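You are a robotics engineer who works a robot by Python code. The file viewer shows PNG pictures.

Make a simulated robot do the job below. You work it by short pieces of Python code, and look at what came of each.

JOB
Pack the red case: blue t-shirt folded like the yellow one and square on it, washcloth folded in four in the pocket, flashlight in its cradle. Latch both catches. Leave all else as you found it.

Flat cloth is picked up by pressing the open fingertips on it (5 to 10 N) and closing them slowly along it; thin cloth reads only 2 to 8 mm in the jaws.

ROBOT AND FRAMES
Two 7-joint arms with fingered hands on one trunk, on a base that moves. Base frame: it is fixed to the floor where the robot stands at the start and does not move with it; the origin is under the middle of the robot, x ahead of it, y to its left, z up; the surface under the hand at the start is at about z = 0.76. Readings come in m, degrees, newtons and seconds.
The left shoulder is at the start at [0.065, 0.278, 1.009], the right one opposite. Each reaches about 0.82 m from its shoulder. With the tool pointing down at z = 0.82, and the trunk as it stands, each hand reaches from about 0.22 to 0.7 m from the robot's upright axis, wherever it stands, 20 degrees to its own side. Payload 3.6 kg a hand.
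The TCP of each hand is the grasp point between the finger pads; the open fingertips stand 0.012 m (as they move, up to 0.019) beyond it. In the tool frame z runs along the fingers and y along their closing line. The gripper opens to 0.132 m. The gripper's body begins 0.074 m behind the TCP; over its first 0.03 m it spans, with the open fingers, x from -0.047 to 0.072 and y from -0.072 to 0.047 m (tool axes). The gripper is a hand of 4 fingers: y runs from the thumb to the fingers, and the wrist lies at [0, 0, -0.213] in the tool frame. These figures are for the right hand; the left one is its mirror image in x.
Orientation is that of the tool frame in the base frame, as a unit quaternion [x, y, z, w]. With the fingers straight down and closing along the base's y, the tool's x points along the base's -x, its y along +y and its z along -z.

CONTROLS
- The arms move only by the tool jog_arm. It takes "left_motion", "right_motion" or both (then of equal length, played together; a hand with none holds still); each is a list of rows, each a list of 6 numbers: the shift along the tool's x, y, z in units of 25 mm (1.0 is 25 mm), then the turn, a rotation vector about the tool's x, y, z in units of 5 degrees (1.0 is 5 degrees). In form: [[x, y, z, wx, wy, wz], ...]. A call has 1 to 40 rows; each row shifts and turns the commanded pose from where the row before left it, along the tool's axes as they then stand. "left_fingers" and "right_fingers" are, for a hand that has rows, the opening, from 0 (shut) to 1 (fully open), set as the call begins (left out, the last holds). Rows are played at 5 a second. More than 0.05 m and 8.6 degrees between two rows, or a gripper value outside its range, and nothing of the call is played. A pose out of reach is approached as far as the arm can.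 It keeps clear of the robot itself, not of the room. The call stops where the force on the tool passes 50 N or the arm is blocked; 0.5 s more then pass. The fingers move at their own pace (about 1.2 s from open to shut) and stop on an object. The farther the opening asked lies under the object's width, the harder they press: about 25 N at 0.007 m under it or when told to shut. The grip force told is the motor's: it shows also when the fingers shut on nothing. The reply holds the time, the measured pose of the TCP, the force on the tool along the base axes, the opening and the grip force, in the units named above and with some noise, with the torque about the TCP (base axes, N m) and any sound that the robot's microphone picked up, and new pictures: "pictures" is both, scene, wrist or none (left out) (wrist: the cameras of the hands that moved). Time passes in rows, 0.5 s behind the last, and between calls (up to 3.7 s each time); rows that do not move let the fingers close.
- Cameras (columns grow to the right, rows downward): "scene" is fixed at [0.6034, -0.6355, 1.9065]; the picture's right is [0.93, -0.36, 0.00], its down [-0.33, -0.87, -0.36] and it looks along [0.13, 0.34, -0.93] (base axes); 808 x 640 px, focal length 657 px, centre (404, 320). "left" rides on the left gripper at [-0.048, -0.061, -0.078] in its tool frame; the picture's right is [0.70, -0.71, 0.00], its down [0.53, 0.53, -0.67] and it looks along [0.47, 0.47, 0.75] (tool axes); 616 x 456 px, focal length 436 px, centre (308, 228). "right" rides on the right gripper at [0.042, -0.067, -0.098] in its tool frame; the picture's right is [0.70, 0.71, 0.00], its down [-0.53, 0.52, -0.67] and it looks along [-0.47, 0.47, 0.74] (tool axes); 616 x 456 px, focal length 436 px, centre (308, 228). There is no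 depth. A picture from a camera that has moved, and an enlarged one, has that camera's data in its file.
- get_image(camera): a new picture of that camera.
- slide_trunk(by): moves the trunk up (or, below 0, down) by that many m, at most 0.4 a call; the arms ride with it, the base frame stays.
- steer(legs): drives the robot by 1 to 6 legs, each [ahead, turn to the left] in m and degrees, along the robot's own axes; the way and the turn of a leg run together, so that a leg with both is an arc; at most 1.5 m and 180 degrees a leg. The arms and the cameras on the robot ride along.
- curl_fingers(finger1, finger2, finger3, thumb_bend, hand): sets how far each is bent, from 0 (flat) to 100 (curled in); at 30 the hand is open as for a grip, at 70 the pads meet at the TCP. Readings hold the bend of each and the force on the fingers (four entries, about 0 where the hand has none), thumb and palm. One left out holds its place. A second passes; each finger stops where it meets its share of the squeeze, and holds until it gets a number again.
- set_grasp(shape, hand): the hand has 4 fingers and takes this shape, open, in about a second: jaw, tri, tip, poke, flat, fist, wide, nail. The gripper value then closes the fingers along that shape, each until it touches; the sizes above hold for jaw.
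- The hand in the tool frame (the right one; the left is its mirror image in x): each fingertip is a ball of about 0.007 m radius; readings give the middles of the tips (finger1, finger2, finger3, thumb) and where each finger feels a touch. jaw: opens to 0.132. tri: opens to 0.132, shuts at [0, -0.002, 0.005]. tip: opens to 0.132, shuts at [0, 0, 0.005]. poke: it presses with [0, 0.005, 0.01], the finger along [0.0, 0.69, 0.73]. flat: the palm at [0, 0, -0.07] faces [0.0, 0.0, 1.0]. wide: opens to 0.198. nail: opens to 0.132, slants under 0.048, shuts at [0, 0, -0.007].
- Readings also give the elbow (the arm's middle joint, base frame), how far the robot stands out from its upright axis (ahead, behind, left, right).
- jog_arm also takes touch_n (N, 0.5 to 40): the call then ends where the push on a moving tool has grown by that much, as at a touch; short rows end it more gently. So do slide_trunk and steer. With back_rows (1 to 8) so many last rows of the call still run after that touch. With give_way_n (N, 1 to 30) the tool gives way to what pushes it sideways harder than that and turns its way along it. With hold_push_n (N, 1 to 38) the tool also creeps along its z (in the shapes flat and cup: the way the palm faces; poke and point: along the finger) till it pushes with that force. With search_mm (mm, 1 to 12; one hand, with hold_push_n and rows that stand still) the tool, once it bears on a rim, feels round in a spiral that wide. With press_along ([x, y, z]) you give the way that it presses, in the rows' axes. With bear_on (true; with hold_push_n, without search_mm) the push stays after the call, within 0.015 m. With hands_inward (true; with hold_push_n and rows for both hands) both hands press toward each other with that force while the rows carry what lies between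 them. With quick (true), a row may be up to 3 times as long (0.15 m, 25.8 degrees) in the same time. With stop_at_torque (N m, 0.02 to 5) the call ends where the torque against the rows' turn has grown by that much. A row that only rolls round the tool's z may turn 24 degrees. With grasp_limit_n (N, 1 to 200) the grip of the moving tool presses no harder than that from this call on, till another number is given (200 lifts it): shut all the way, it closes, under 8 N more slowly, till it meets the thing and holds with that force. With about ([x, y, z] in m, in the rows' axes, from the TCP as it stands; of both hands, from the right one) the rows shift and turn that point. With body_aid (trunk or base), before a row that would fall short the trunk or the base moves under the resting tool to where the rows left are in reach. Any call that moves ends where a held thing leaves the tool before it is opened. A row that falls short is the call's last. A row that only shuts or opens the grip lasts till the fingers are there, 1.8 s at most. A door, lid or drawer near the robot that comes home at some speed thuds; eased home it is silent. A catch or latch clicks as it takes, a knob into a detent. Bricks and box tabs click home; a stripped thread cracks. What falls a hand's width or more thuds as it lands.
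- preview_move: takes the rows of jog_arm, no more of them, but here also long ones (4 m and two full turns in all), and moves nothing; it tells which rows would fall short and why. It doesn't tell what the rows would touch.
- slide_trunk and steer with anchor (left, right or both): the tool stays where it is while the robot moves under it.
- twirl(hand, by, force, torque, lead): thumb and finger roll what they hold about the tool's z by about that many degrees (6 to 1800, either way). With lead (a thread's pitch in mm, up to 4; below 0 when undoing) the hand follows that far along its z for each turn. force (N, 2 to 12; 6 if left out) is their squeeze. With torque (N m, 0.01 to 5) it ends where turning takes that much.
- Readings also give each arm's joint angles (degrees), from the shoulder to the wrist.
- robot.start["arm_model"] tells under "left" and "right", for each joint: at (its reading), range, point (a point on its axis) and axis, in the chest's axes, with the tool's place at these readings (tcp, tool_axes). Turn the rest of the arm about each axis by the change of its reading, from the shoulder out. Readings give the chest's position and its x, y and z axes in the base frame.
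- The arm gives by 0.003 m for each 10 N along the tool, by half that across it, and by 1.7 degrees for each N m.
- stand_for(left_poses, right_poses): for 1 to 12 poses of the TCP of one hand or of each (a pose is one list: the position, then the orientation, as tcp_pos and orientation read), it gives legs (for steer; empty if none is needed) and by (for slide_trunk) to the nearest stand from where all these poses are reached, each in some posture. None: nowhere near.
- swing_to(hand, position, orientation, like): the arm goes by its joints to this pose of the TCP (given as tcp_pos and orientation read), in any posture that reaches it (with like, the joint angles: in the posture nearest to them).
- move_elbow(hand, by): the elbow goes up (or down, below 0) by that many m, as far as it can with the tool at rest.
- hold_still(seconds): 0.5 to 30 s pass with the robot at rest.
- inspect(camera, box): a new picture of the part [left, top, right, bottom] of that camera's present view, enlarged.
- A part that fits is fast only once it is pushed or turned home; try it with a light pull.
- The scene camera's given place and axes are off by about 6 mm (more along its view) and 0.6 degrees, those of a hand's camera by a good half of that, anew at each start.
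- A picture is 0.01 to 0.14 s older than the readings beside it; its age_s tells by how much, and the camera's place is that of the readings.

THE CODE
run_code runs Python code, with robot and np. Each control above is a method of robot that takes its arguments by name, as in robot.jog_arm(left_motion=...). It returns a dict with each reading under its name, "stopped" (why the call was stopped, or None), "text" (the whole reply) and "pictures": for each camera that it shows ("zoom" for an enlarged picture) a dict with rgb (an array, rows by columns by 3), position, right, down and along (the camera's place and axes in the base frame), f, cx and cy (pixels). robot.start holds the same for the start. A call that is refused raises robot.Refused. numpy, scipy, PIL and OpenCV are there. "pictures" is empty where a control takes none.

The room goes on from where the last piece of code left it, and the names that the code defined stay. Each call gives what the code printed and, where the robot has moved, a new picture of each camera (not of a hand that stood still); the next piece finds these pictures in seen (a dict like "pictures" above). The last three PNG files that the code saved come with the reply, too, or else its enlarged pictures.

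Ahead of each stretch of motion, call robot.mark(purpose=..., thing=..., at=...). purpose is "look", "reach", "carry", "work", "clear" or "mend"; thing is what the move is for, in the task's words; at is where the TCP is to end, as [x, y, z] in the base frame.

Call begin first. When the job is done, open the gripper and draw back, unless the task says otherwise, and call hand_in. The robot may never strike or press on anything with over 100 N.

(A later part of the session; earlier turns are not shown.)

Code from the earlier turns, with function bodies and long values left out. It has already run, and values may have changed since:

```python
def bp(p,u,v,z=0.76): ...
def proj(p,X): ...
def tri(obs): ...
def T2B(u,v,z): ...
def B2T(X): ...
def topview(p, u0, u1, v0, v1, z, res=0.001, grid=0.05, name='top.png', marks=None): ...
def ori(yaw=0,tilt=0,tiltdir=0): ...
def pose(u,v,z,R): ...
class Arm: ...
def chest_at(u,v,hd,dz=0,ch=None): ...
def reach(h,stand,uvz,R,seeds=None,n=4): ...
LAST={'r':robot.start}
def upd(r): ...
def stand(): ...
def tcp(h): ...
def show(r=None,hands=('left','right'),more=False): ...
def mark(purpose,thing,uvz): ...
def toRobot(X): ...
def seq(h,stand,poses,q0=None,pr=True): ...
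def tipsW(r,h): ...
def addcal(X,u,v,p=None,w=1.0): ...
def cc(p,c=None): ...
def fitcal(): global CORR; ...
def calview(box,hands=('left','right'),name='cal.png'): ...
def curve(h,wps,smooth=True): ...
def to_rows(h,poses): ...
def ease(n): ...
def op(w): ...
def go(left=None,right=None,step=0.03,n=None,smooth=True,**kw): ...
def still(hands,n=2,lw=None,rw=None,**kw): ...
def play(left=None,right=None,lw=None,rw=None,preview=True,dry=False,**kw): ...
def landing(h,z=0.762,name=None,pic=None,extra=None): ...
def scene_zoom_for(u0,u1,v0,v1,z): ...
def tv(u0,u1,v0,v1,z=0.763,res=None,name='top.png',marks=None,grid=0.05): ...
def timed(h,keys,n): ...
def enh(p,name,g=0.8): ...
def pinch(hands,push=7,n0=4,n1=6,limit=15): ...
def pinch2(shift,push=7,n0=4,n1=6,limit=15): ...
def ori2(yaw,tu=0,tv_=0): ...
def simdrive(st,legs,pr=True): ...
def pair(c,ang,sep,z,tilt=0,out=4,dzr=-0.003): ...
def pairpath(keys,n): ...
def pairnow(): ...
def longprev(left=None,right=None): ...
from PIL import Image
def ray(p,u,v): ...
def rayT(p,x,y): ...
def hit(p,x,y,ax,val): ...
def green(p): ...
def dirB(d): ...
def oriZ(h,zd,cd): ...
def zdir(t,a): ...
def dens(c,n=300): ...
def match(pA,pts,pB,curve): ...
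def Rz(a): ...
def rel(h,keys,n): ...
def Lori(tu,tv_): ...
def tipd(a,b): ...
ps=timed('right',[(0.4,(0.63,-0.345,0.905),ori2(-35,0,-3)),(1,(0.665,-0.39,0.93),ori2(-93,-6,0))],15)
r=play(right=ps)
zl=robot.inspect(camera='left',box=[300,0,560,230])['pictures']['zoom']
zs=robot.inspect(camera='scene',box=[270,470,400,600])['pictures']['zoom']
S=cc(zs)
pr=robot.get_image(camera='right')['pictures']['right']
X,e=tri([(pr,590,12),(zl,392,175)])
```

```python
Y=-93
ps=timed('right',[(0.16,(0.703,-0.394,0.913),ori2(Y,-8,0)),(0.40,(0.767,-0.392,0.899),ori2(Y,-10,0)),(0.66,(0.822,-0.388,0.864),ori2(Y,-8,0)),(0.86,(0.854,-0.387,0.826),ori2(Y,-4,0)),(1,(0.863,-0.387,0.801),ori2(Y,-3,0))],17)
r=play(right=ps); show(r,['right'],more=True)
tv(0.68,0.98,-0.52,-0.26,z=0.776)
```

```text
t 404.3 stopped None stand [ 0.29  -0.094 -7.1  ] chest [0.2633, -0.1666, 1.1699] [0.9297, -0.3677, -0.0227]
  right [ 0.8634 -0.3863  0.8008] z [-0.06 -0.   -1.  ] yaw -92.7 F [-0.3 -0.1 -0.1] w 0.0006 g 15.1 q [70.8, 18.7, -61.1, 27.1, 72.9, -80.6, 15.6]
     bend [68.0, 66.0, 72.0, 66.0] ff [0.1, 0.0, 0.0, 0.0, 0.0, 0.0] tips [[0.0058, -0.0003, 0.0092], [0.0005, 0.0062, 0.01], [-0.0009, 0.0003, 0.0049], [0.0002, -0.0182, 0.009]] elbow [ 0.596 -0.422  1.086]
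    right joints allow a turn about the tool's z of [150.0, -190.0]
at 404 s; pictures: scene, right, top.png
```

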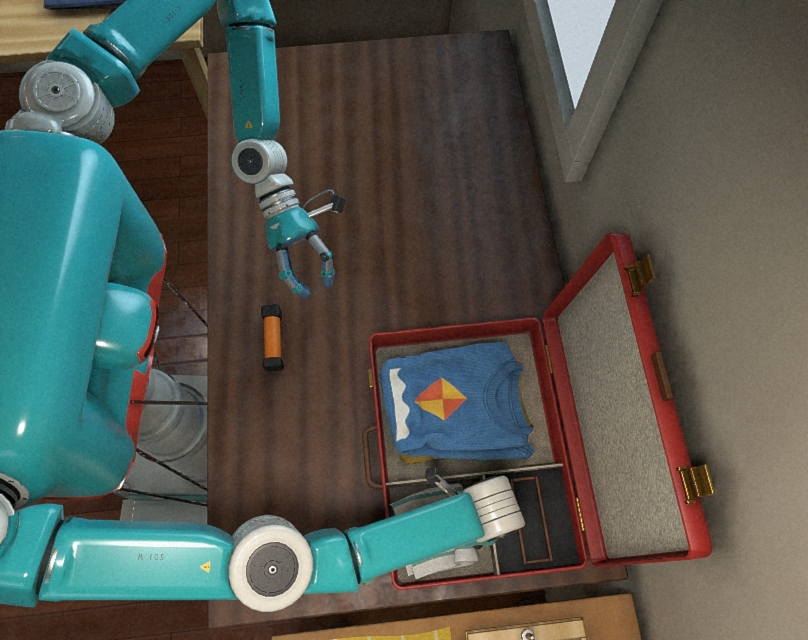

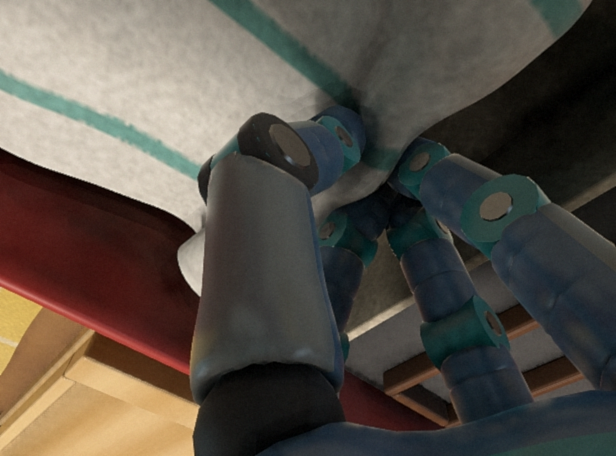

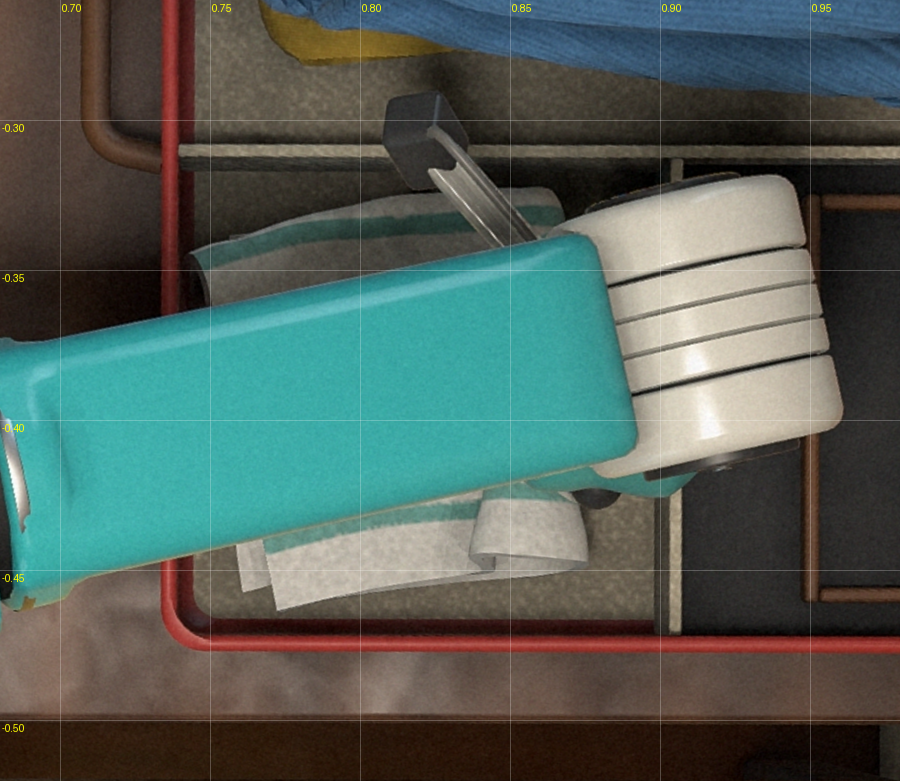

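```python
R=ori2(Y,-2,0)
r=play(right=[(np.array([0.868,-0.387,0.798]),R)]); show(r,['right'])
mark('clear','washcloth',(0.868,-0.387,0.86))
r=upd(robot.curl_fingers(thumb_bend=45,hand='right')); show(r,['right'],more=True)
Image.fromarray(robot.get_image(camera='right')['pictures']['right']['rgb']).save('r0.png')
ps=[(np.array(p),ori2(Y,tu,0)) for p,tu in [((0.870,-0.387,0.805),-1),((0.873,-0.387,0.818),0),((0.874,-0.387,0.835),2),((0.872,-0.387,0.852),3),((0.868,-0.387,0.862),3)]]
r=play(right=ps); show(r,['right'])
tv(0.68,0.98,-0.52,-0.26,z=0.776)
```

```text
t 405.0 stopped None stand [ 0.29  -0.094 -7.1  ] chest [0.2632, -0.1666, 1.1699] [0.9297, -0.3677, -0.0227]
  right [ 0.868  -0.3872  0.7979] z [-0.03  0.   -1.  ] yaw -93.1 F [-0.3  0.1 -0.3] w 0.0006 g 15.1 q [70.5, 18.7, -60.9, 26.8, 72.7, -79.0, 15.6]
    right joints allow a turn about the tool's z of [150.0, -190.0]
t 406.2 stopped None stand [ 0.29  -0.094 -7.1  ] chest [0.2632, -0.1667, 1.1699] [0.9297, -0.3677, -0.0227]
  right [ 0.8683 -0.3876  0.798 ] z [-0.03  0.   -1.  ] yaw -93.2 F [0.1 0.  0.1] w 0.0308 g 0.0 q [70.5, 18.8, -60.9, 26.9, 72.7, -78.9, 15.8]
     bend [68.0, 66.0, 71.0, 44.0] ff [0.1, 0.1, 0.1, 0.0, 0.0, 0.2] tips [[0.0058, -0.0003, 0.0092], [0.0005, 0.0062, 0.01], [-0.0032, 0.0, 0.0051], [0.0004, -0.0456, 0.0061]] elbow [ 0.595 -0.422  1.085]
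    left_mean force [1.96, 0.08, 0.57]
    right_mean force [-0.09, 0.08, -0.16]
t 407.7 stopped None stand [ 0.29  -0.094 -7.1  ] chest [0.2632, -0.1667, 1.1703] [0.9297, -0.3677, -0.0226]
  right [ 0.867  -0.3863  0.8617] z [ 0.05 -0.   -1.  ] yaw -93.2 F [-0.1 -0.  -0.2] w 0.0332 g 0.1 q [70.5, 31.1, -61.5, 52.6, 72.9, -82.9, 29.2]
    right joints allow a turn about the tool's z of [150.0, -200.0]
at 408 s; pictures: scene, right, r0.png, top.png
```

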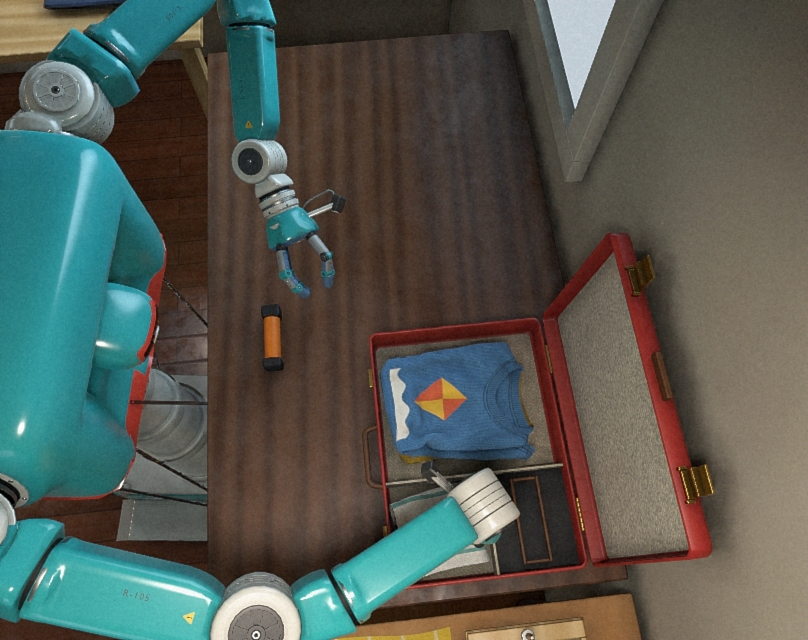

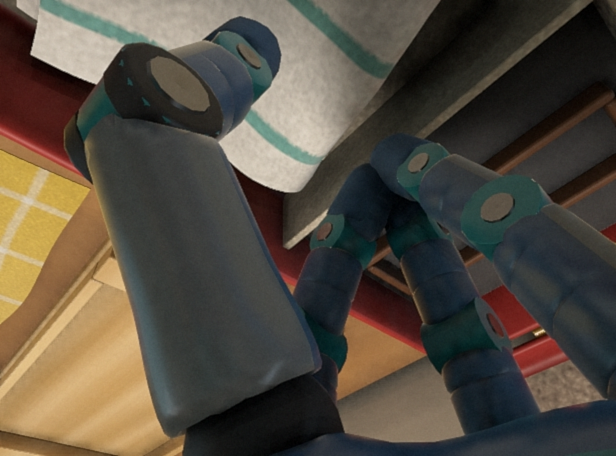

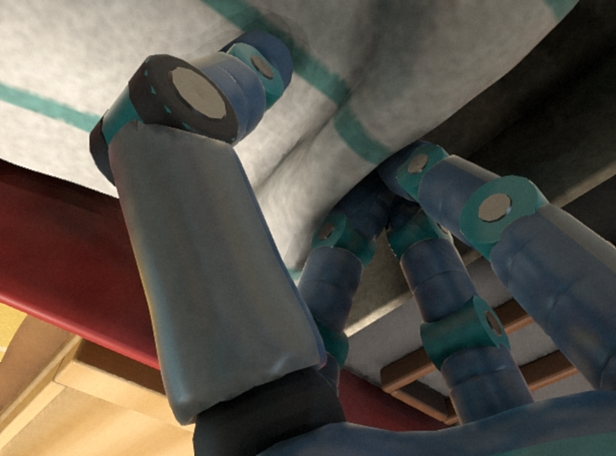

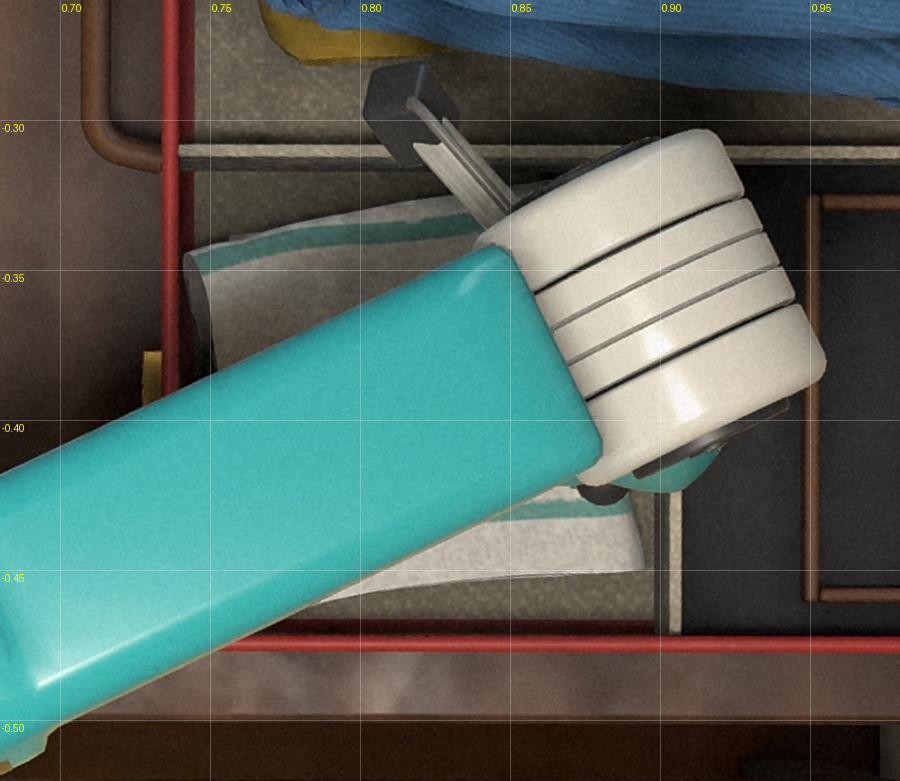

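```python
mark('reach','flashlight',(0.56,-0.025,0.78))
pr_=timed('right',[(0.35,(0.81,-0.36,0.90),ori2(-80,3,0)),(1,(0.64,-0.20,0.91),ori2(-45,0,5))],12)
pl_=timed('left',[(1,(0.74,0.07,0.98),oriZ('left',zdir(70,-45),(0.3,0.3,-0.0)))],12)
r=play(pl_,pr_,rw=0.064,lw=0.08); show(r,['left','right'])
tv(0.68,1.08,-0.52,-0.02,z=0.785)
zs=robot.inspect(camera='scene',box=[380,465,510,590])['pictures']['zoom']; Image.fromarray(zs['rgb']).save('a.png')
```

```text
t 410.6 stopped None stand [ 0.29  -0.094 -7.1  ] chest [0.2629, -0.1667, 1.1703] [0.9297, -0.3677, -0.0224]
  left [0.7404 0.0704 0.9801] z [ 0.67 -0.66 -0.34] yaw 116.2 F [2.5 0.4 0.9] w 0.0796 g 0.1 q [77.0, 85.3, -110.7, 138.8, -39.1, -35.3, -14.1]
  right [ 0.6394 -0.2003  0.9114] z [ 0.    0.09 -1.  ] yaw -45.0 F [-0.1 -0.1 -0.2] w 0.0632 g 0.0 q [67.4, 33.4, -64.6, 114.0, 75.4, -92.8, 37.7]
    left joints allow a turn about the tool's z of [180.0, -340.0]
    right joints allow a turn about the tool's z of [140.0, -210.0]
at 411 s; pictures: scene, right, left, top.png, a.png
```

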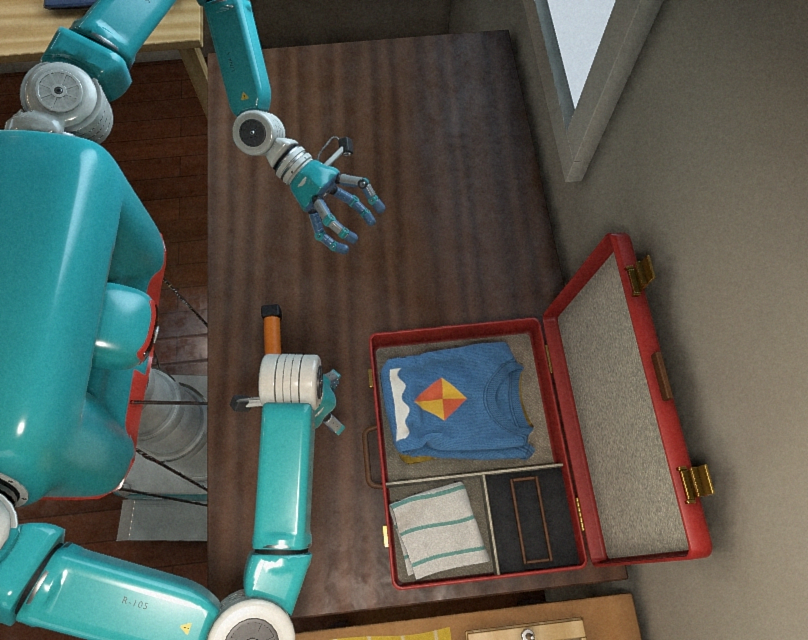

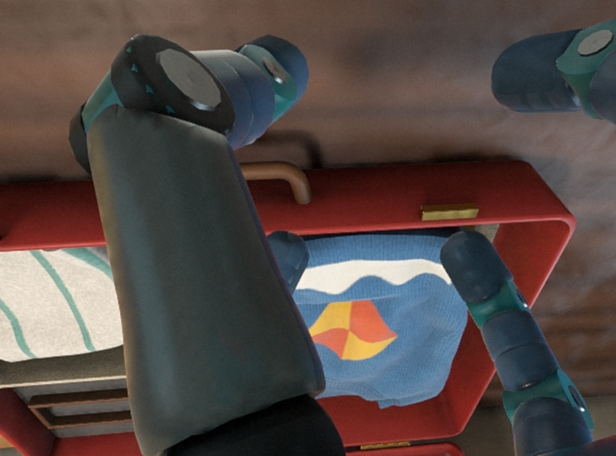

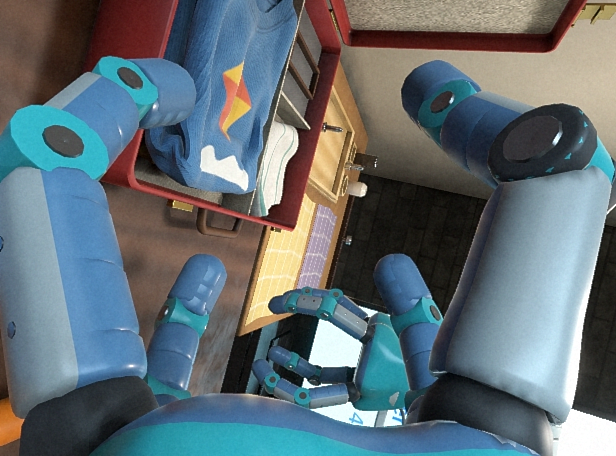

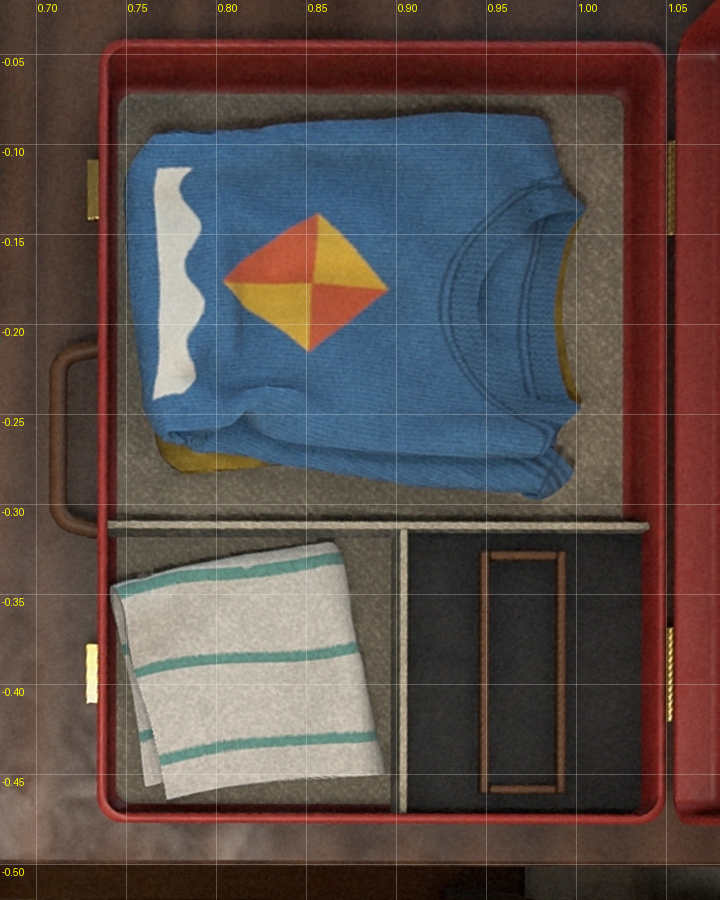

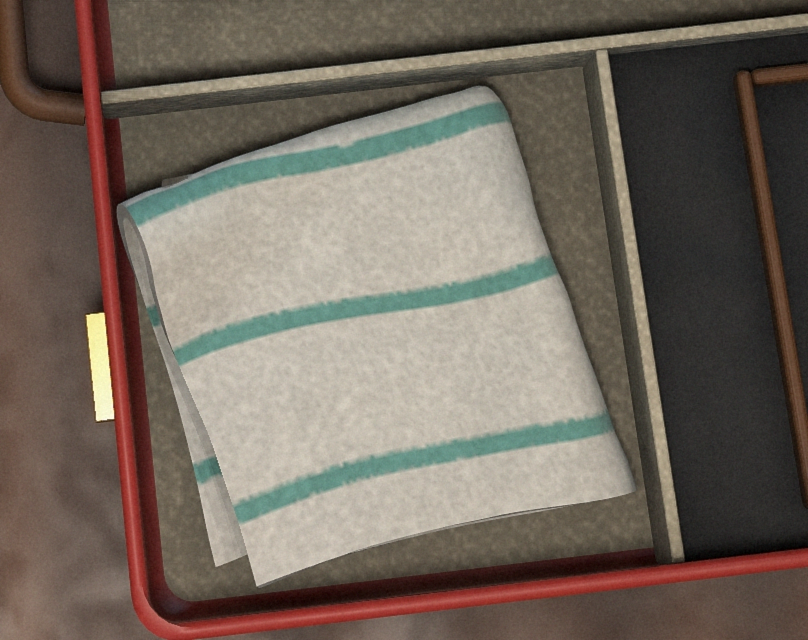

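```python
zs=robot.inspect(camera='scene',box=[560,420,740,570])['pictures']['zoom']; enh(zs,'a.png'); SA=cc(zs)
zs=robot.inspect(camera='scene',box=[525,222,715,412])['pictures']['zoom']; enh(zs,'b.png'); SB=cc(zs)
zl=robot.inspect(camera='left',box=[316,0,616,150])['pictures']['zoom']; enh(zl,'l.png')
```

```text
at 411 s; pictures: a.png, b.png, l.png
```

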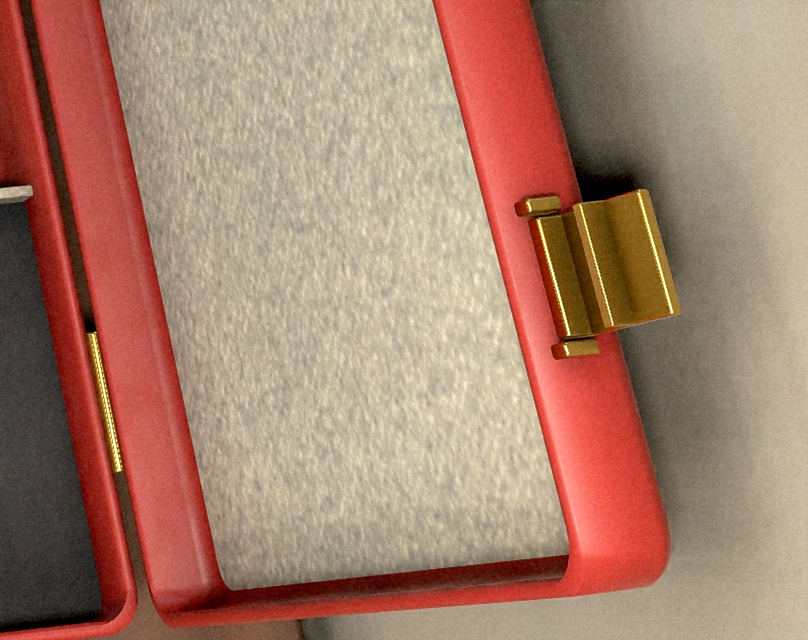

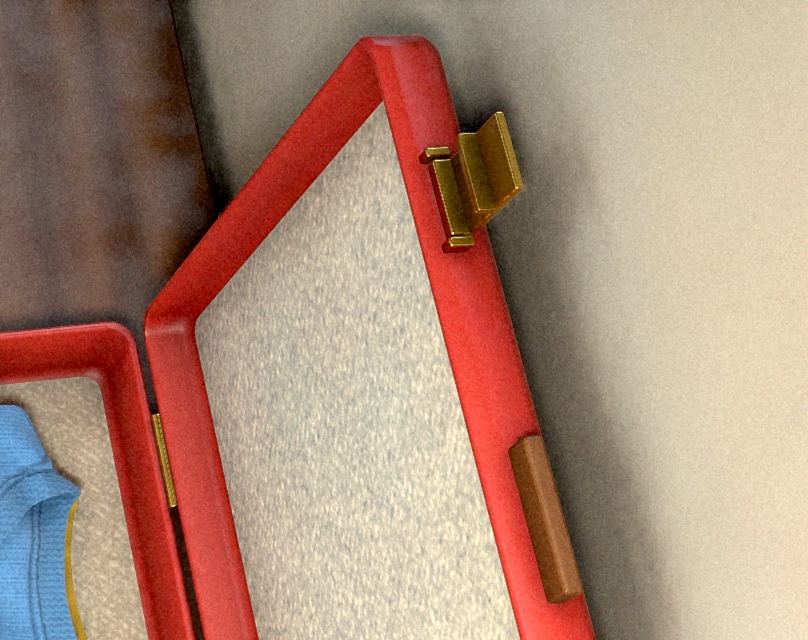

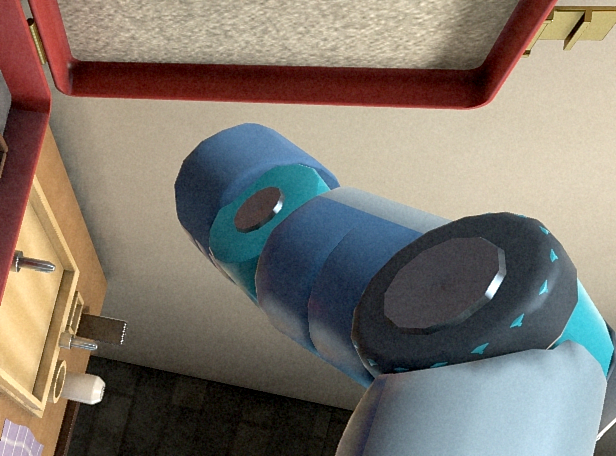

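```python
P={}
for nm,a,b in [('hinge -v',(119,471),(46,63)),('hinge +v',(91,333),(33,23)),('rim corner',(563,588),(484,103)),('ledge tip -v',(608,327),(567,49)),('ledge tip +v',(576,205),(590,10)),('hasp end -v',(677,316),(601,40)),('boss -v',(553,351),(537,52))]:
    X,e=tri([(SA,*a),(zl,*b)]); P[nm]=B2T(X); print(nm,P[nm].round(4),np.round(e,4))
# lid angle from the scene ray and the lid's length
H=np.array([1.045,0.826])
for nm,p,a in [('rim right',SA,(500,270)),('rim mid',SB,(470,450)),('rim left',SB,(400,170))]:
    o,d=rayT(p,*a)
    for z_ in (1.11,1.12,1.13):
        X=o+d*(z_-o[2])/d[2]; print(nm,X.round(3),'r',np.hypot(X[0]-H[0],X[2]-H[1]).round(4),'ang',np.degrees(np.arctan2(X[2]-H[1],H[0]-X[0])).round(1))
```

```text
hinge -v [ 1.0424 -0.4206  0.8307] [0.0031 0.0031]
hinge +v [ 1.0428 -0.3709  0.8301] [0.0034 0.0034]
rim corner [ 1.0738 -0.4714  1.1285] [0.0062 0.0062]
ledge tip -v [ 1.0866 -0.4115  1.1588] [0.0025 0.0025]
ledge tip +v [ 1.0896 -0.3785  1.1569] [0.0047 0.0047]
hasp end -v [ 1.0959 -0.4124  1.1768] [0.0017 0.0017]
boss -v [ 1.0808 -0.4133  1.1416] [0.0053 0.0053]
rim right [ 1.081 -0.391  1.11 ] r 0.2862 ang 97.1
rim right [ 1.076 -0.392  1.12 ] r 0.2957 ang 96.1
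rim right [ 1.072 -0.393  1.13 ] r 0.3052 ang 95.1
rim mid [ 1.08  -0.231  1.11 ] r 0.2862 ang 97.1
rim mid [ 1.076 -0.234  1.12 ] r 0.2957 ang 96.1
rim mid [ 1.072 -0.236  1.13 ] r 0.3052 ang 95.1
rim left [ 1.081 -0.113  1.11 ] r 0.2863 ang 97.2
rim left [ 1.077 -0.117  1.12 ] r 0.2957 ang 96.2
rim left [ 1.073 -0.121  1.13 ] r 0.3053 ang 95.2
at 411 s; pictures: none, as the robot has not moved
```

```python
def Rp(pitch,az=0,cam=(0,-1,0)):
    """right hand pointing toward +u (turned by az), pitch degrees below level"""
    return oriZ('right',zdir(90-pitch,az),cam)
poses=[('pick',(0.56,-0.025,0.779),ori(-45)),('cradle',(0.969,-0.393,0.805),ori(-45)),('cradle up',(0.969,-0.393,0.87),ori(-45)),
('lid open',(1.095,-0.265,1.14),Rp(60)),('lid 60',(0.90,-0.265,1.11),Rp(30)),('lid 30',(0.78,-0.265,1.0),Rp(20)),('lid 0',(0.72,-0.265,0.85),Rp(20)),
('catch R',(0.71,-0.395,0.81),Rp(40)),('catch L',(0.71,-0.13,0.81),Rp(40))]
print(LAST['r']['text'][-900:])
for hd in (10,15,20,25):
    print('heading',hd,simdrive(stand(),[[0,hd+7.1]]))
    for nm,p,R_ in poses:
        q,e,a=reach('right',(0.29,-0.094,hd,0.16),p,R_,n=6); print('  ',nm,round(e,4),round(a,1),np.round(q))
```

```text
114]
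right_orientation: [0.496, 0.867, 0.044, -0.01]
right_contact_force: [-0.1, -0.1, -0.2]
right_torque: [0.01, -0.03, 0.0]
right_gripper_width: 0.0632
right_grip_force: 0.0
right_shape: jaw
right_bend: [51.0, 51.0, 51.0, 51.0]
right_finger forces: [0.1, 0.0, 0.0, 0.0, 0.0, 0.0]
right_fingertips: [[0.0381, 0.0003, 0.0057], [0.0005, 0.0377, 0.0046], [-0.0376, 0.0004, 0.0051], [-0.0005, -0.039, 0.0047]]
right_joint angles: [67.4, 33.4, -64.6, 114.0, 75.4, -92.8, 37.7]
right_elbow: [0.429, -0.6291, 1.093]
left joints allow a turn about the tool's z of: [180.0, -340.0]
right joints allow a turn about the tool's z of: [140.0, -210.0]
trunk travel left (down, up): [-0.447, 0.228]
robot x, y, heading: [0.2565, -0.1645, -21.8]
stands out: [0.47, 0.26, 0.63, 0.43]
chest position: [0.2629, -0.1667, 1.1703]
chest axes: [[0.9297, -0.3677, -0.0224], [0.3677, 0.9299, 0.0], [0.0209, -0.0082, 0.9997]]
[[0, 17.1]] end [ 0.297 -0.107  9.744] legs [0.426 0.061 0.552 0.17 ] edge 0.004
heading 10 [[ 0.2898 -0.094  -7.1   ]
 [ 0.29   -0.0944 -6.6789]
 [ 0.2901 -0.0947 -6.2578]
 [ 0.2903 -0.0951 -5.8367]
 [ 0.2904 -0.0954 -5.4156]
 [ 0.2906 -0.0958 -4.9946]
 [ 0.2907 -0.0961 -4.5735]
 [ 0.2909 -0.0965 -4.1524]
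 [ 0.2911 -0.0968 -3.7313]
 [ 0.2912 -0.0971 -3.3102]
 [ 0.2914 -0.0975 -2.8891]
 [ 0.2916 -0.0978 -2.468 ]
 [ 0.2917 -0.0982 -2.0469]
 [ 0.2919 -0.0985 -1.6259]
 [ 0.2921 -0.0988 -1.2048]
 [ 0.2923 -0.0992 -0.7837]
 [ 0.2924 -0.0995 -0.3626]
 [ 0.2926 -0.0998  0.0585]
 [ 0.2928 -0.1002  0.4796]
 [ 0.293  -0.1005  0.9007]
 [ 0.2932 -0.1008  1.3218]
 [ 0.2934 -0.1011  1.7428]
 [ 0.2936 -0.1015  2.1639]
 [ 0.2938 -0.1018  2.585 ]
 [ 0.294  -0.1021  3.0061]
 [ 0.2942 -0.1024  3.4272]
 [ 0.2944 -0.1027  3.8483]
 [ 0.2946 -0.1031  4.2694]
 [ 0.2948 -0.1034  4.6905]
 [ 0.295  -0.1037  5.1115]
 [ 0.2952 -0.104   5.5326]
 [ 0.2954 -0.1043  5.9537]
 [ 0.2956 -0.1046  6.3748]
 [ 0.2959 -0.1049  6.7959]
 [ 0.2961 -0.1052  7.217 ]
 [ 0.2963 -0.1055  7.6381]
 [ 0.2965 -0.1058  8.0592]
 [ 0.2968 -0.1061  8.4802]
 [ 0.297  -0.1064  8.9013]
 [ 0.2972 -0.1067  9.3224]
 [ 0.2975 -0.107   9.7435]]
   pick 0.0 0.0 [ 70.  13. -85. 106.  61. -87.  73.]
   cradle 0.0 0.0 [ 69.  44. -60.  39.  79. -78. -28.]
   cradle up 0.0002 0.0 [ 72.  50. -59.  48.  80. -85. -24.]
   lid open 0.003 0.6 [ 107.   29.  -61.   11.   72.  -75. -121.]
   lid 60 0.0 0.0 [ 83.  72. -64. 126.  39. -84. -49.]
   lid 30 0.0115 1.1 [   4.  -22.   -8.  143.  -27.  -68. -140.]
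   lid 0 0.0001 0.0 [  63.   48. -114.  135.  -22. -114.  -10.]
   catch R 0.0 0.0 [  6.  75. -50. 139. -14. -68. -40.]
   catch L 0.0 0.0 [  75.   26. -105.  121.   16. -104.   -5.]
[[0, 22.1]] end [ 0.3   -0.11  14.669] legs [0.413 0.061 0.535 0.17 ] edge -0.011
heading 15 [[ 0.2898 -0.094  -7.1   ]
 [ 0.29   -0.0945 -6.5558]
 [ 0.2902 -0.0949 -6.0116]
 [ 0.2904 -0.0954 -5.4674]
 [ 0.2906 -0.0958 -4.9231]
 [ 0.2908 -0.0963 -4.3789]
 [ 0.291  -0.0967 -3.8347]
 [ 0.2912 -0.0972 -3.2905]
 [ 0.2914 -0.0976 -2.7463]
 [ 0.2917 -0.098  -2.2021]
 [ 0.2919 -0.0985 -1.6579]
 [ 0.2921 -0.0989 -1.1137]
 [ 0.2923 -0.0993 -0.5694]
 [ 0.2926 -0.0998 -0.0252]
 [ 0.2928 -0.1002  0.519 ]
 [ 0.2931 -0.1006  1.0632]
 [ 0.2933 -0.101   1.6074]
 [ 0.2936 -0.1015  2.1516]
 [ 0.2938 -0.1019  2.6958]
 [ 0.2941 -0.1023  3.24  ]
 [ 0.2943 -0.1027  3.7843]
 [ 0.2946 -0.1031  4.3285]
 [ 0.2949 -0.1035  4.8727]
 [ 0.2952 -0.1039  5.4169]
 [ 0.2954 -0.1043  5.9611]
 [ 0.2957 -0.1047  6.5053]
 [ 0.296  -0.1051  7.0495]
 [ 0.2963 -0.1055  7.5937]
 [ 0.2966 -0.1059  8.138 ]
 [ 0.2969 -0.1063  8.6822]
 [ 0.2972 -0.1067  9.2264]
 [ 0.2975 -0.1071  9.7706]
 [ 0.2978 -0.1074 10.3148]
 [ 0.2981 -0.1078 10.859 ]
 [ 0.2984 -0.1082 11.4032]
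 [ 0.2987 -0.1086 11.9474]
 [ 0.2991 -0.1089 12.4917]
 [ 0.2994 -0.1093 13.0359]
 [ 0.2997 -0.1096 13.5801]
 [ 0.3001 -0.11   14.1243]
 [ 0.3004 -0.1104 14.6685]]
   pick 0.0 0.0 [ 69.  17. -85. 111.  60. -88.  78.]
   cradle 0.0 0.0 [ 62.  55. -58.  52.  81. -78. -22.]
   cradle up 0.0001 0.0 [ 66.  60. -57.  59.  82. -84. -19.]
   lid open 0.0001 0.0 [  99.   47.  -60.   39.   70.  -81. -107.]
   lid 60 0.0 0.0 [ 80.  80. -61. 131.  40. -85. -47.]
   lid 30 0.0296 3.3 [   1.  -22.   -6.  143.  -31.  -63. -137.]
   lid 0 0.0001 0.0 [  50.   54. -104.  138.  -31. -114.  -18.]
   catch R 0.0 0.0 [-16.  69. -29. 140. -16. -65. -48.]
   catch L 0.0001 0.0 [  73.   30. -105.  125.   16. -108.   -1.]
[[0, 27.1]] end [ 0.304 -0.113 19.594] legs [0.401 0.061 0.521 0.17 ] edge -0.024
heading 20 [[ 0.2898 -0.094  -7.1   ]
 [ 0.2901 -0.0946 -6.4327]
 [ 0.2903 -0.0951 -5.7653]
 [ 0.2905 -0.0957 -5.098 ]
 [ 0.2908 -0.0962 -4.4306]
 [ 0.291  -0.0968 -3.7633]
 [ 0.2913 -0.0973 -3.096 ]
 [ 0.2916 -0.0979 -2.4286]
 [ 0.2918 -0.0984 -1.7613]
 [ 0.2921 -0.0989 -1.094 ]
 [ 0.2924 -0.0994 -0.4266]
 [ 0.2927 -0.1     0.2407]
 [ 0.293  -0.1005  0.908 ]
 [ 0.2933 -0.101   1.5754]
 [ 0.2936 -0.1015  2.2427]
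 [ 0.2939 -0.102   2.9101]
 [ 0.2942 -0.1025  3.5774]
 [ 0.2946 -0.103   4.2447]
 [ 0.2949 -0.1035  4.9121]
 [ 0.2952 -0.104   5.5794]
 [ 0.2956 -0.1045  6.2468]
 [ 0.2959 -0.105   6.9141]
 [ 0.2963 -0.1055  7.5814]
 [ 0.2966 -0.106   8.2488]
 [ 0.297  -0.1065  8.9161]
 [ 0.2974 -0.1069  9.5834]
 [ 0.2978 -0.1074 10.2508]
 [ 0.2981 -0.1079 10.9181]
 [ 0.2985 -0.1083 11.5855]
 [ 0.2989 -0.1088 12.2528]
 [ 0.2993 -0.1092 12.9201]
 [ 0.2997 -0.1097 13.5875]
 [ 0.3001 -0.1101 14.2548]
 [ 0.3005 -0.1105 14.9221]
 [ 0.301  -0.111  15.5895]
 [ 0.3014 -0.1114 16.2568]
 [ 0.3018 -0.1118 16.9242]
 [ 0.3023 -0.1122 17.5915]
 [ 0.3027 -0.1126 18.2588]
 [ 0.3031 -0.113  18.9262]
 [ 0.3036 -0.1134 19.5935]]
   pick 0.0001 0.0 [ 67.  21. -85. 115.  59. -88.  82.]
   cradle 0.0 0.0 [ 55.  64. -56.  61.  83. -76. -18.]
   cradle up 0.0001 0.0 [ 59.  70. -55.  67.  85. -82. -16.]
   lid open 0.0002 0.0 [  94.   58.  -58.   53.   70.  -84. -101.]
   lid 60 0.0 0.0 [ 76.  89. -59. 136.  41. -85. -44.]
   lid 30 0.0425 2.7 [-65. 146.  47. 143.  15. -91.   3.]
   lid 0 0.0 0.0 [  38.   58.  -96.  140.  -38. -114.  -23.]
   catch R 0.0 0.0 [-33.  56. -13. 141. -16. -59. -59.]
   catch L 0.0001 0.0 [  71.   33. -106.  128.   16. -112.    3.]
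[[0, 32.1]] end [ 0.307 -0.116 24.519] legs [0.393 0.061 0.509 0.17 ] edge -0.037
heading 25 [[ 0.2898 -0.094  -7.1   ]
 [ 0.2901 -0.0947 -6.3095]
 [ 0.2904 -0.0953 -5.5191]
 [ 0.2907 -0.096  -4.7286]
 [ 0.291  -0.0966 -3.9382]
 [ 0.2913 -0.0973 -3.1477]
 [ 0.2916 -0.0979 -2.3572]
 [ 0.2919 -0.0985 -1.5668]
 [ 0.2923 -0.0992 -0.7763]
 [ 0.2926 -0.0998  0.0142]
 [ 0.2929 -0.1004  0.8046]
 [ 0.2933 -0.101   1.5951]
 [ 0.2937 -0.1016  2.3856]
 [ 0.294  -0.1022  3.176 ]
 [ 0.2944 -0.1028  3.9665]
 [ 0.2948 -0.1034  4.7569]
 [ 0.2952 -0.104   5.5474]
 [ 0.2956 -0.1046  6.3379]
 [ 0.296  -0.1052  7.1283]
 [ 0.2965 -0.1057  7.9188]
 [ 0.2969 -0.1063  8.7093]
 [ 0.2973 -0.1069  9.4997]
 [ 0.2978 -0.1074 10.2902]
 [ 0.2982 -0.108  11.0806]
 [ 0.2987 -0.1085 11.8711]
 [ 0.2992 -0.109  12.6616]
 [ 0.2996 -0.1096 13.452 ]
 [ 0.3001 -0.1101 14.2425]
 [ 0.3006 -0.1106 15.033 ]
 [ 0.3011 -0.1111 15.8234]
 [ 0.3016 -0.1116 16.6139]
 [ 0.3021 -0.1121 17.4043]
 [ 0.3026 -0.1126 18.1948]
 [ 0.3032 -0.1131 18.9853]
 [ 0.3037 -0.1135 19.7757]
 [ 0.3042 -0.114  20.5662]
 [ 0.3048 -0.1145 21.3567]
 [ 0.3053 -0.1149 22.1471]
 [ 0.3059 -0.1153 22.9376]
 [ 0.3065 -0.1158 23.728 ]
 [ 0.307  -0.1162 24.5185]]
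   pick 0.0 0.0 [ 65.  26. -84. 119.  57. -89.  87.]
   cradle 0.0001 0.0 [ 49.  73. -55.  68.  87. -72. -16.]
   cradle up 0.0 0.0 [ 52.  79. -54.  74.  90. -79. -14.]
   lid open 0.0001 0.0 [ 90.  69. -57.  62.  71. -85. -98.]
   lid 60 0.0001 0.0 [ 73.  99. -58. 141.  43. -83. -41.]
   lid 30 0.0593 3.4 [-65. 146.  43. 143.  17. -95.   8.]
   lid 0 0.0 0.0 [-20.  38. -37. 141. -56. -74. -57.]
   catch R 0.0 0.0 [-44.  49.  -5. 142. -18. -55. -62.]
   catch L 0.0001 0.0 [  72.   35. -110.  131.   18. -114.   11.]
at 411 s; pictures: none, as the robot has not moved
```

```python
def pz(p,R_): return list(map(float,T2B(*p)))+list(map(float,R_.as_quat()))
for nm,ids in [('pick+cradle',(0,1,2)),('lid open',(3,)),('cradle+lid',(1,2,3))]:
    r_=robot.stand_for(right_poses=[pz(poses[i][1],poses[i][2]) for i in ids]); print(nm,r_['text'][:300].split('\nleft')[0])
longprev(None,[(np.array([0.56,-0.025,0.86]),ori(-45)),(np.array([0.56,-0.025,0.779]),ori(-45))])
```

```text
pick+cradle legs: [[0.0, -45.0], [0.1061, 0.0], [0.0, 75.0]]
by: 0.0
lid open legs: [[0.0, 60.0]]
by: 0.0
cradle+lid legs: [[0.0, 60.0]]
by: 0.0
every row is in reach
at 411 s; pictures: scene
```

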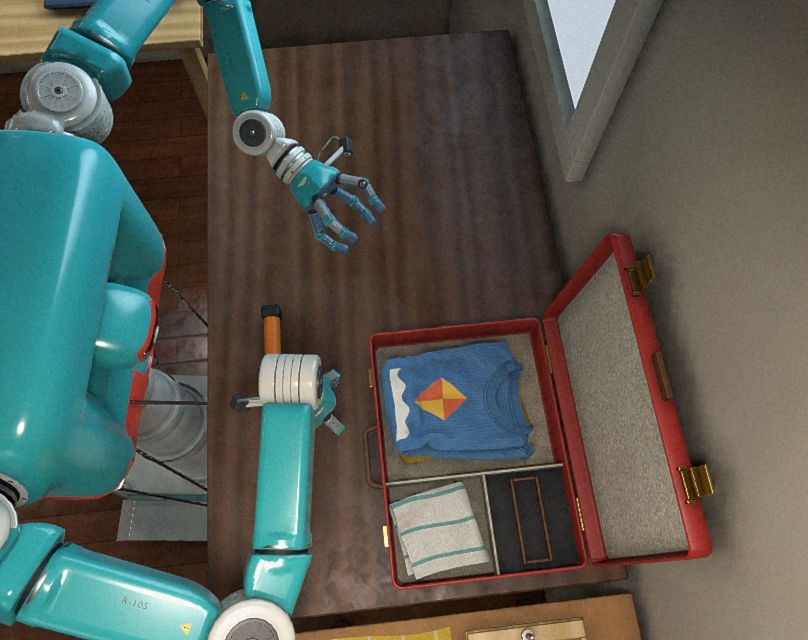

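```python
zs=robot.inspect(camera='scene',box=[40,230,300,580])['pictures']['zoom']; enh(zs,'a.png'); S=cc(zs)
for z_ in (0.76,0.9,1.0,1.1): print(z_,[hit(cc(seen['scene']),x,y,2,z_).round(3).tolist() for x,y in [(165,265),(158,330),(138,420),(120,490)]])
print([l for l in robot.start['text'].split('\n') if 'stands out' in l or 'chest' in l or 'trunk' in l])
tv(0.48,0.64,-0.12,0.07,z=0.775)
```

```text
0.76 [[0.357, 0.153, 0.76], [0.347, 0.018, 0.76], [0.316, -0.149, 0.76], [0.29, -0.267, 0.76]]
0.9 [[0.405, 0.078, 0.9], [0.396, -0.04, 0.9], [0.369, -0.187, 0.9], [0.346, -0.291, 0.9]]
1.0 [[0.439, 0.024, 1.0], [0.431, -0.082, 1.0], [0.406, -0.214, 1.0], [0.386, -0.308, 1.0]]
1.1 [[0.473, -0.029, 1.1], [0.466, -0.124, 1.1], [0.444, -0.242, 1.1], [0.426, -0.325, 1.1]]
['trunk travel left (down, up): [-0.275, 0.401]', 'stands out: [0.55, 0.25, 0.58, 0.44]', 'chest position: [0.0253, -0.0001, 0.9979]', 'chest axes: [[0.9932, 0.0, -0.1161], [0.0, 1.0, 0.0], [0.1161, 0.0, 0.9932]]']
at 411 s; pictures: a.png, top.png
```

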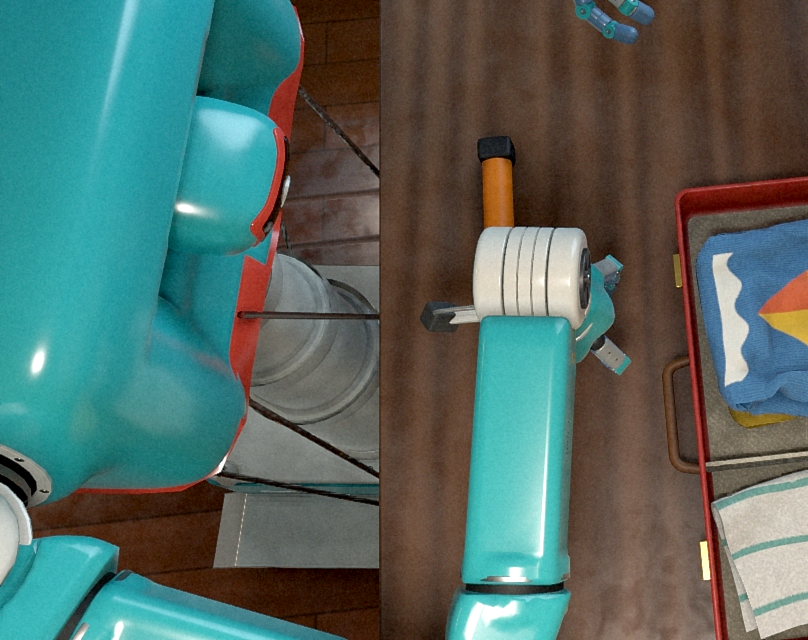

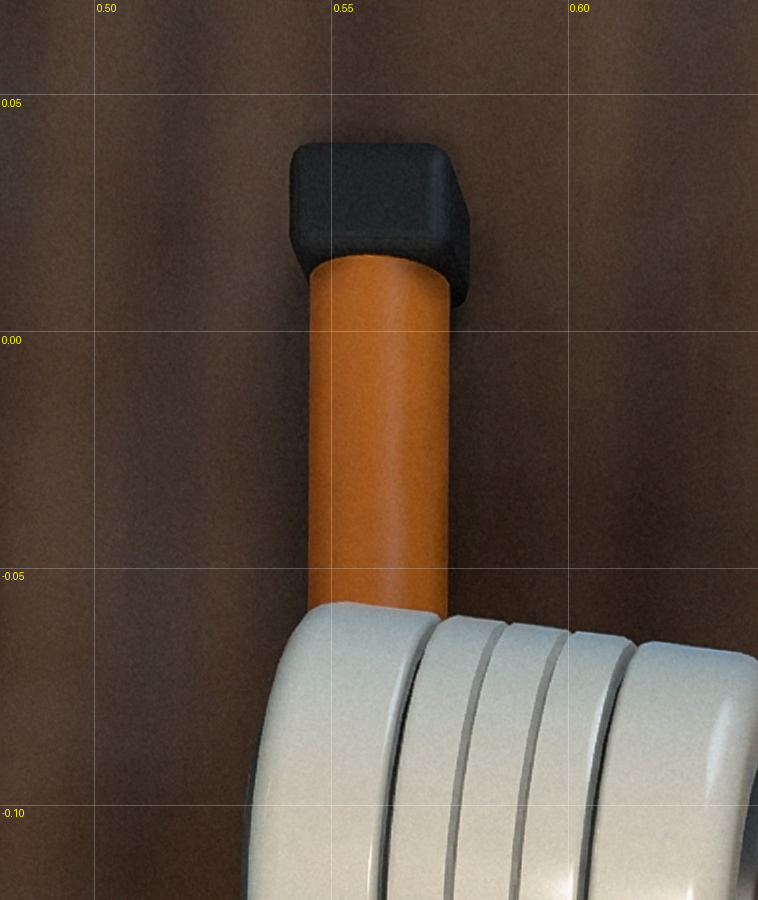

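```python
_=simdrive(stand(),[[-0.03,24]])
mark('reach','flashlight',(0.56,-0.025,0.779))
r=upd(robot.steer(legs=[[-0.03,24]])); show(r,['left','right']); print(r['stopped'])
tv(0.48,0.70,-0.14,0.09,z=0.775)
```

```text
[[-0.03, 24]] end [ 0.272 -0.114 16.54 ] legs [0.411 0.061 0.529 0.17 ] edge 0.014
t 412.8 stopped None stand [ 0.262 -0.116 17.4  ] chest [0.2305, -0.1782, 1.1704] [0.9987, 0.046, -0.0217]
  left [0.6051 0.2186 0.9809] z [ 0.88 -0.33 -0.34] yaw 140.4 F [1.9 1.5 1. ] w 0.0796 g 0.0 q [77.1, 85.4, -110.7, 139.0, -39.1, -35.4, -14.2]
  right [ 0.6245 -0.069   0.9118] z [-0.03  0.08 -1.  ] yaw -20.7 F [ 0.   0.2 -0.5] w 0.0632 g 0.0 q [67.5, 33.2, -64.6, 113.8, 75.5, -92.8, 37.7]
None
at 413 s; pictures: scene, right, left, top.png
```

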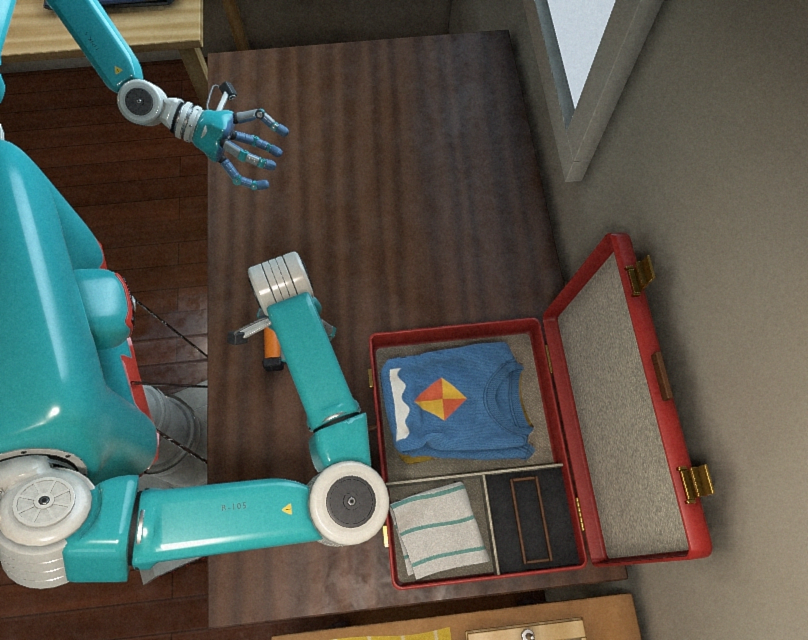

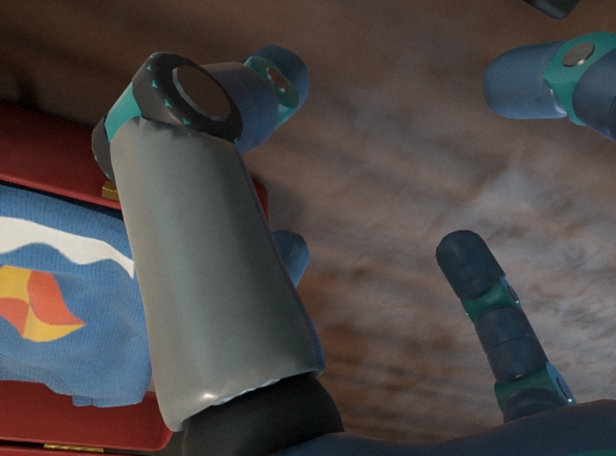

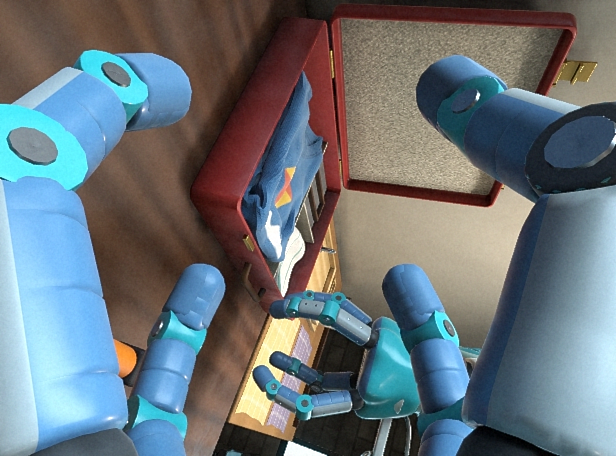

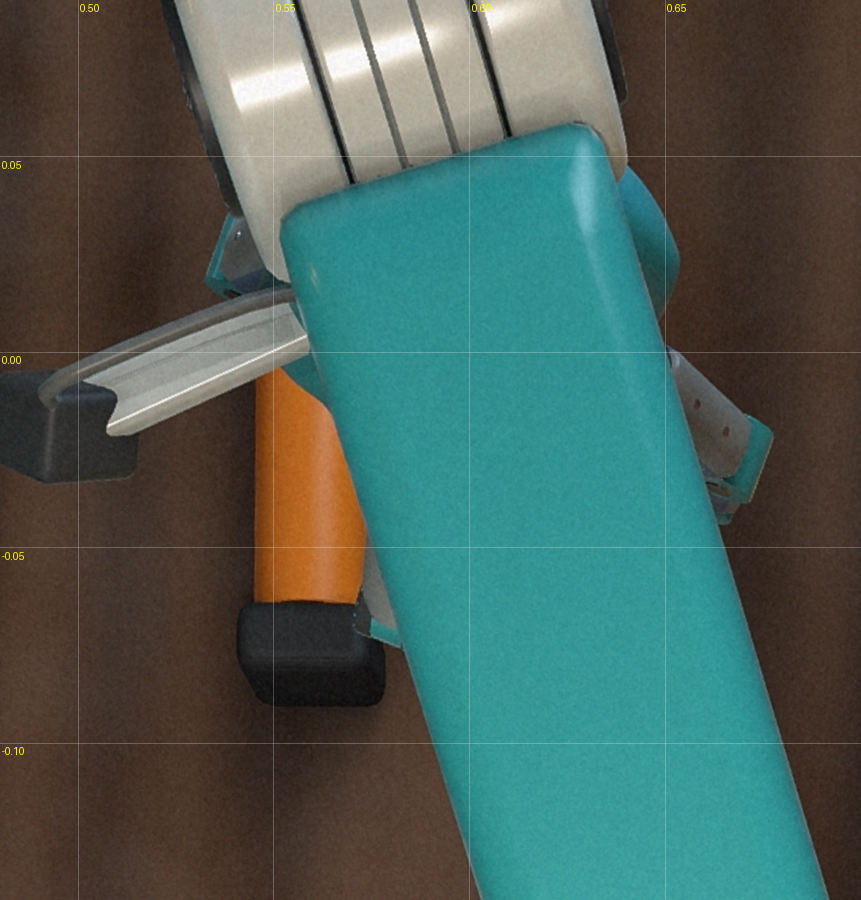

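```python
R=ori(-45)
ps=timed('right',[(0.65,(0.563,-0.028,0.845),R),(1,(0.560,-0.0255,0.812),R)],7)
r=play(right=ps,rw=0.066); show(r,['right'])
p=landing('right',z=0.7765)
longprev(None,[(np.array([0.56,-0.025,0.78]),R),(np.array([0.60,-0.08,0.89]),R),(np.array([0.80,-0.27,0.90]),R),(np.array([0.969,-0.393,0.86]),R),(np.array([0.969,-0.393,0.805]),R)])
```

```text
t 414.5 stopped None stand [ 0.262 -0.116 17.4  ] chest [0.231, -0.1781, 1.1704] [0.9987, 0.0457, -0.0222]
  right [ 0.5601 -0.0252  0.8113] z [ 0. -0. -1.] yaw -44.9 F [ 0.3  0.1 -0.3] w 0.0652 g 0.0 q [61.0, 16.4, -75.7, 104.3, 60.5, -92.7, 68.6]
    right joints allow a turn about the tool's z of [120.0, -250.0]
every row is in reach
at 415 s; pictures: scene, right, right_land.png
```

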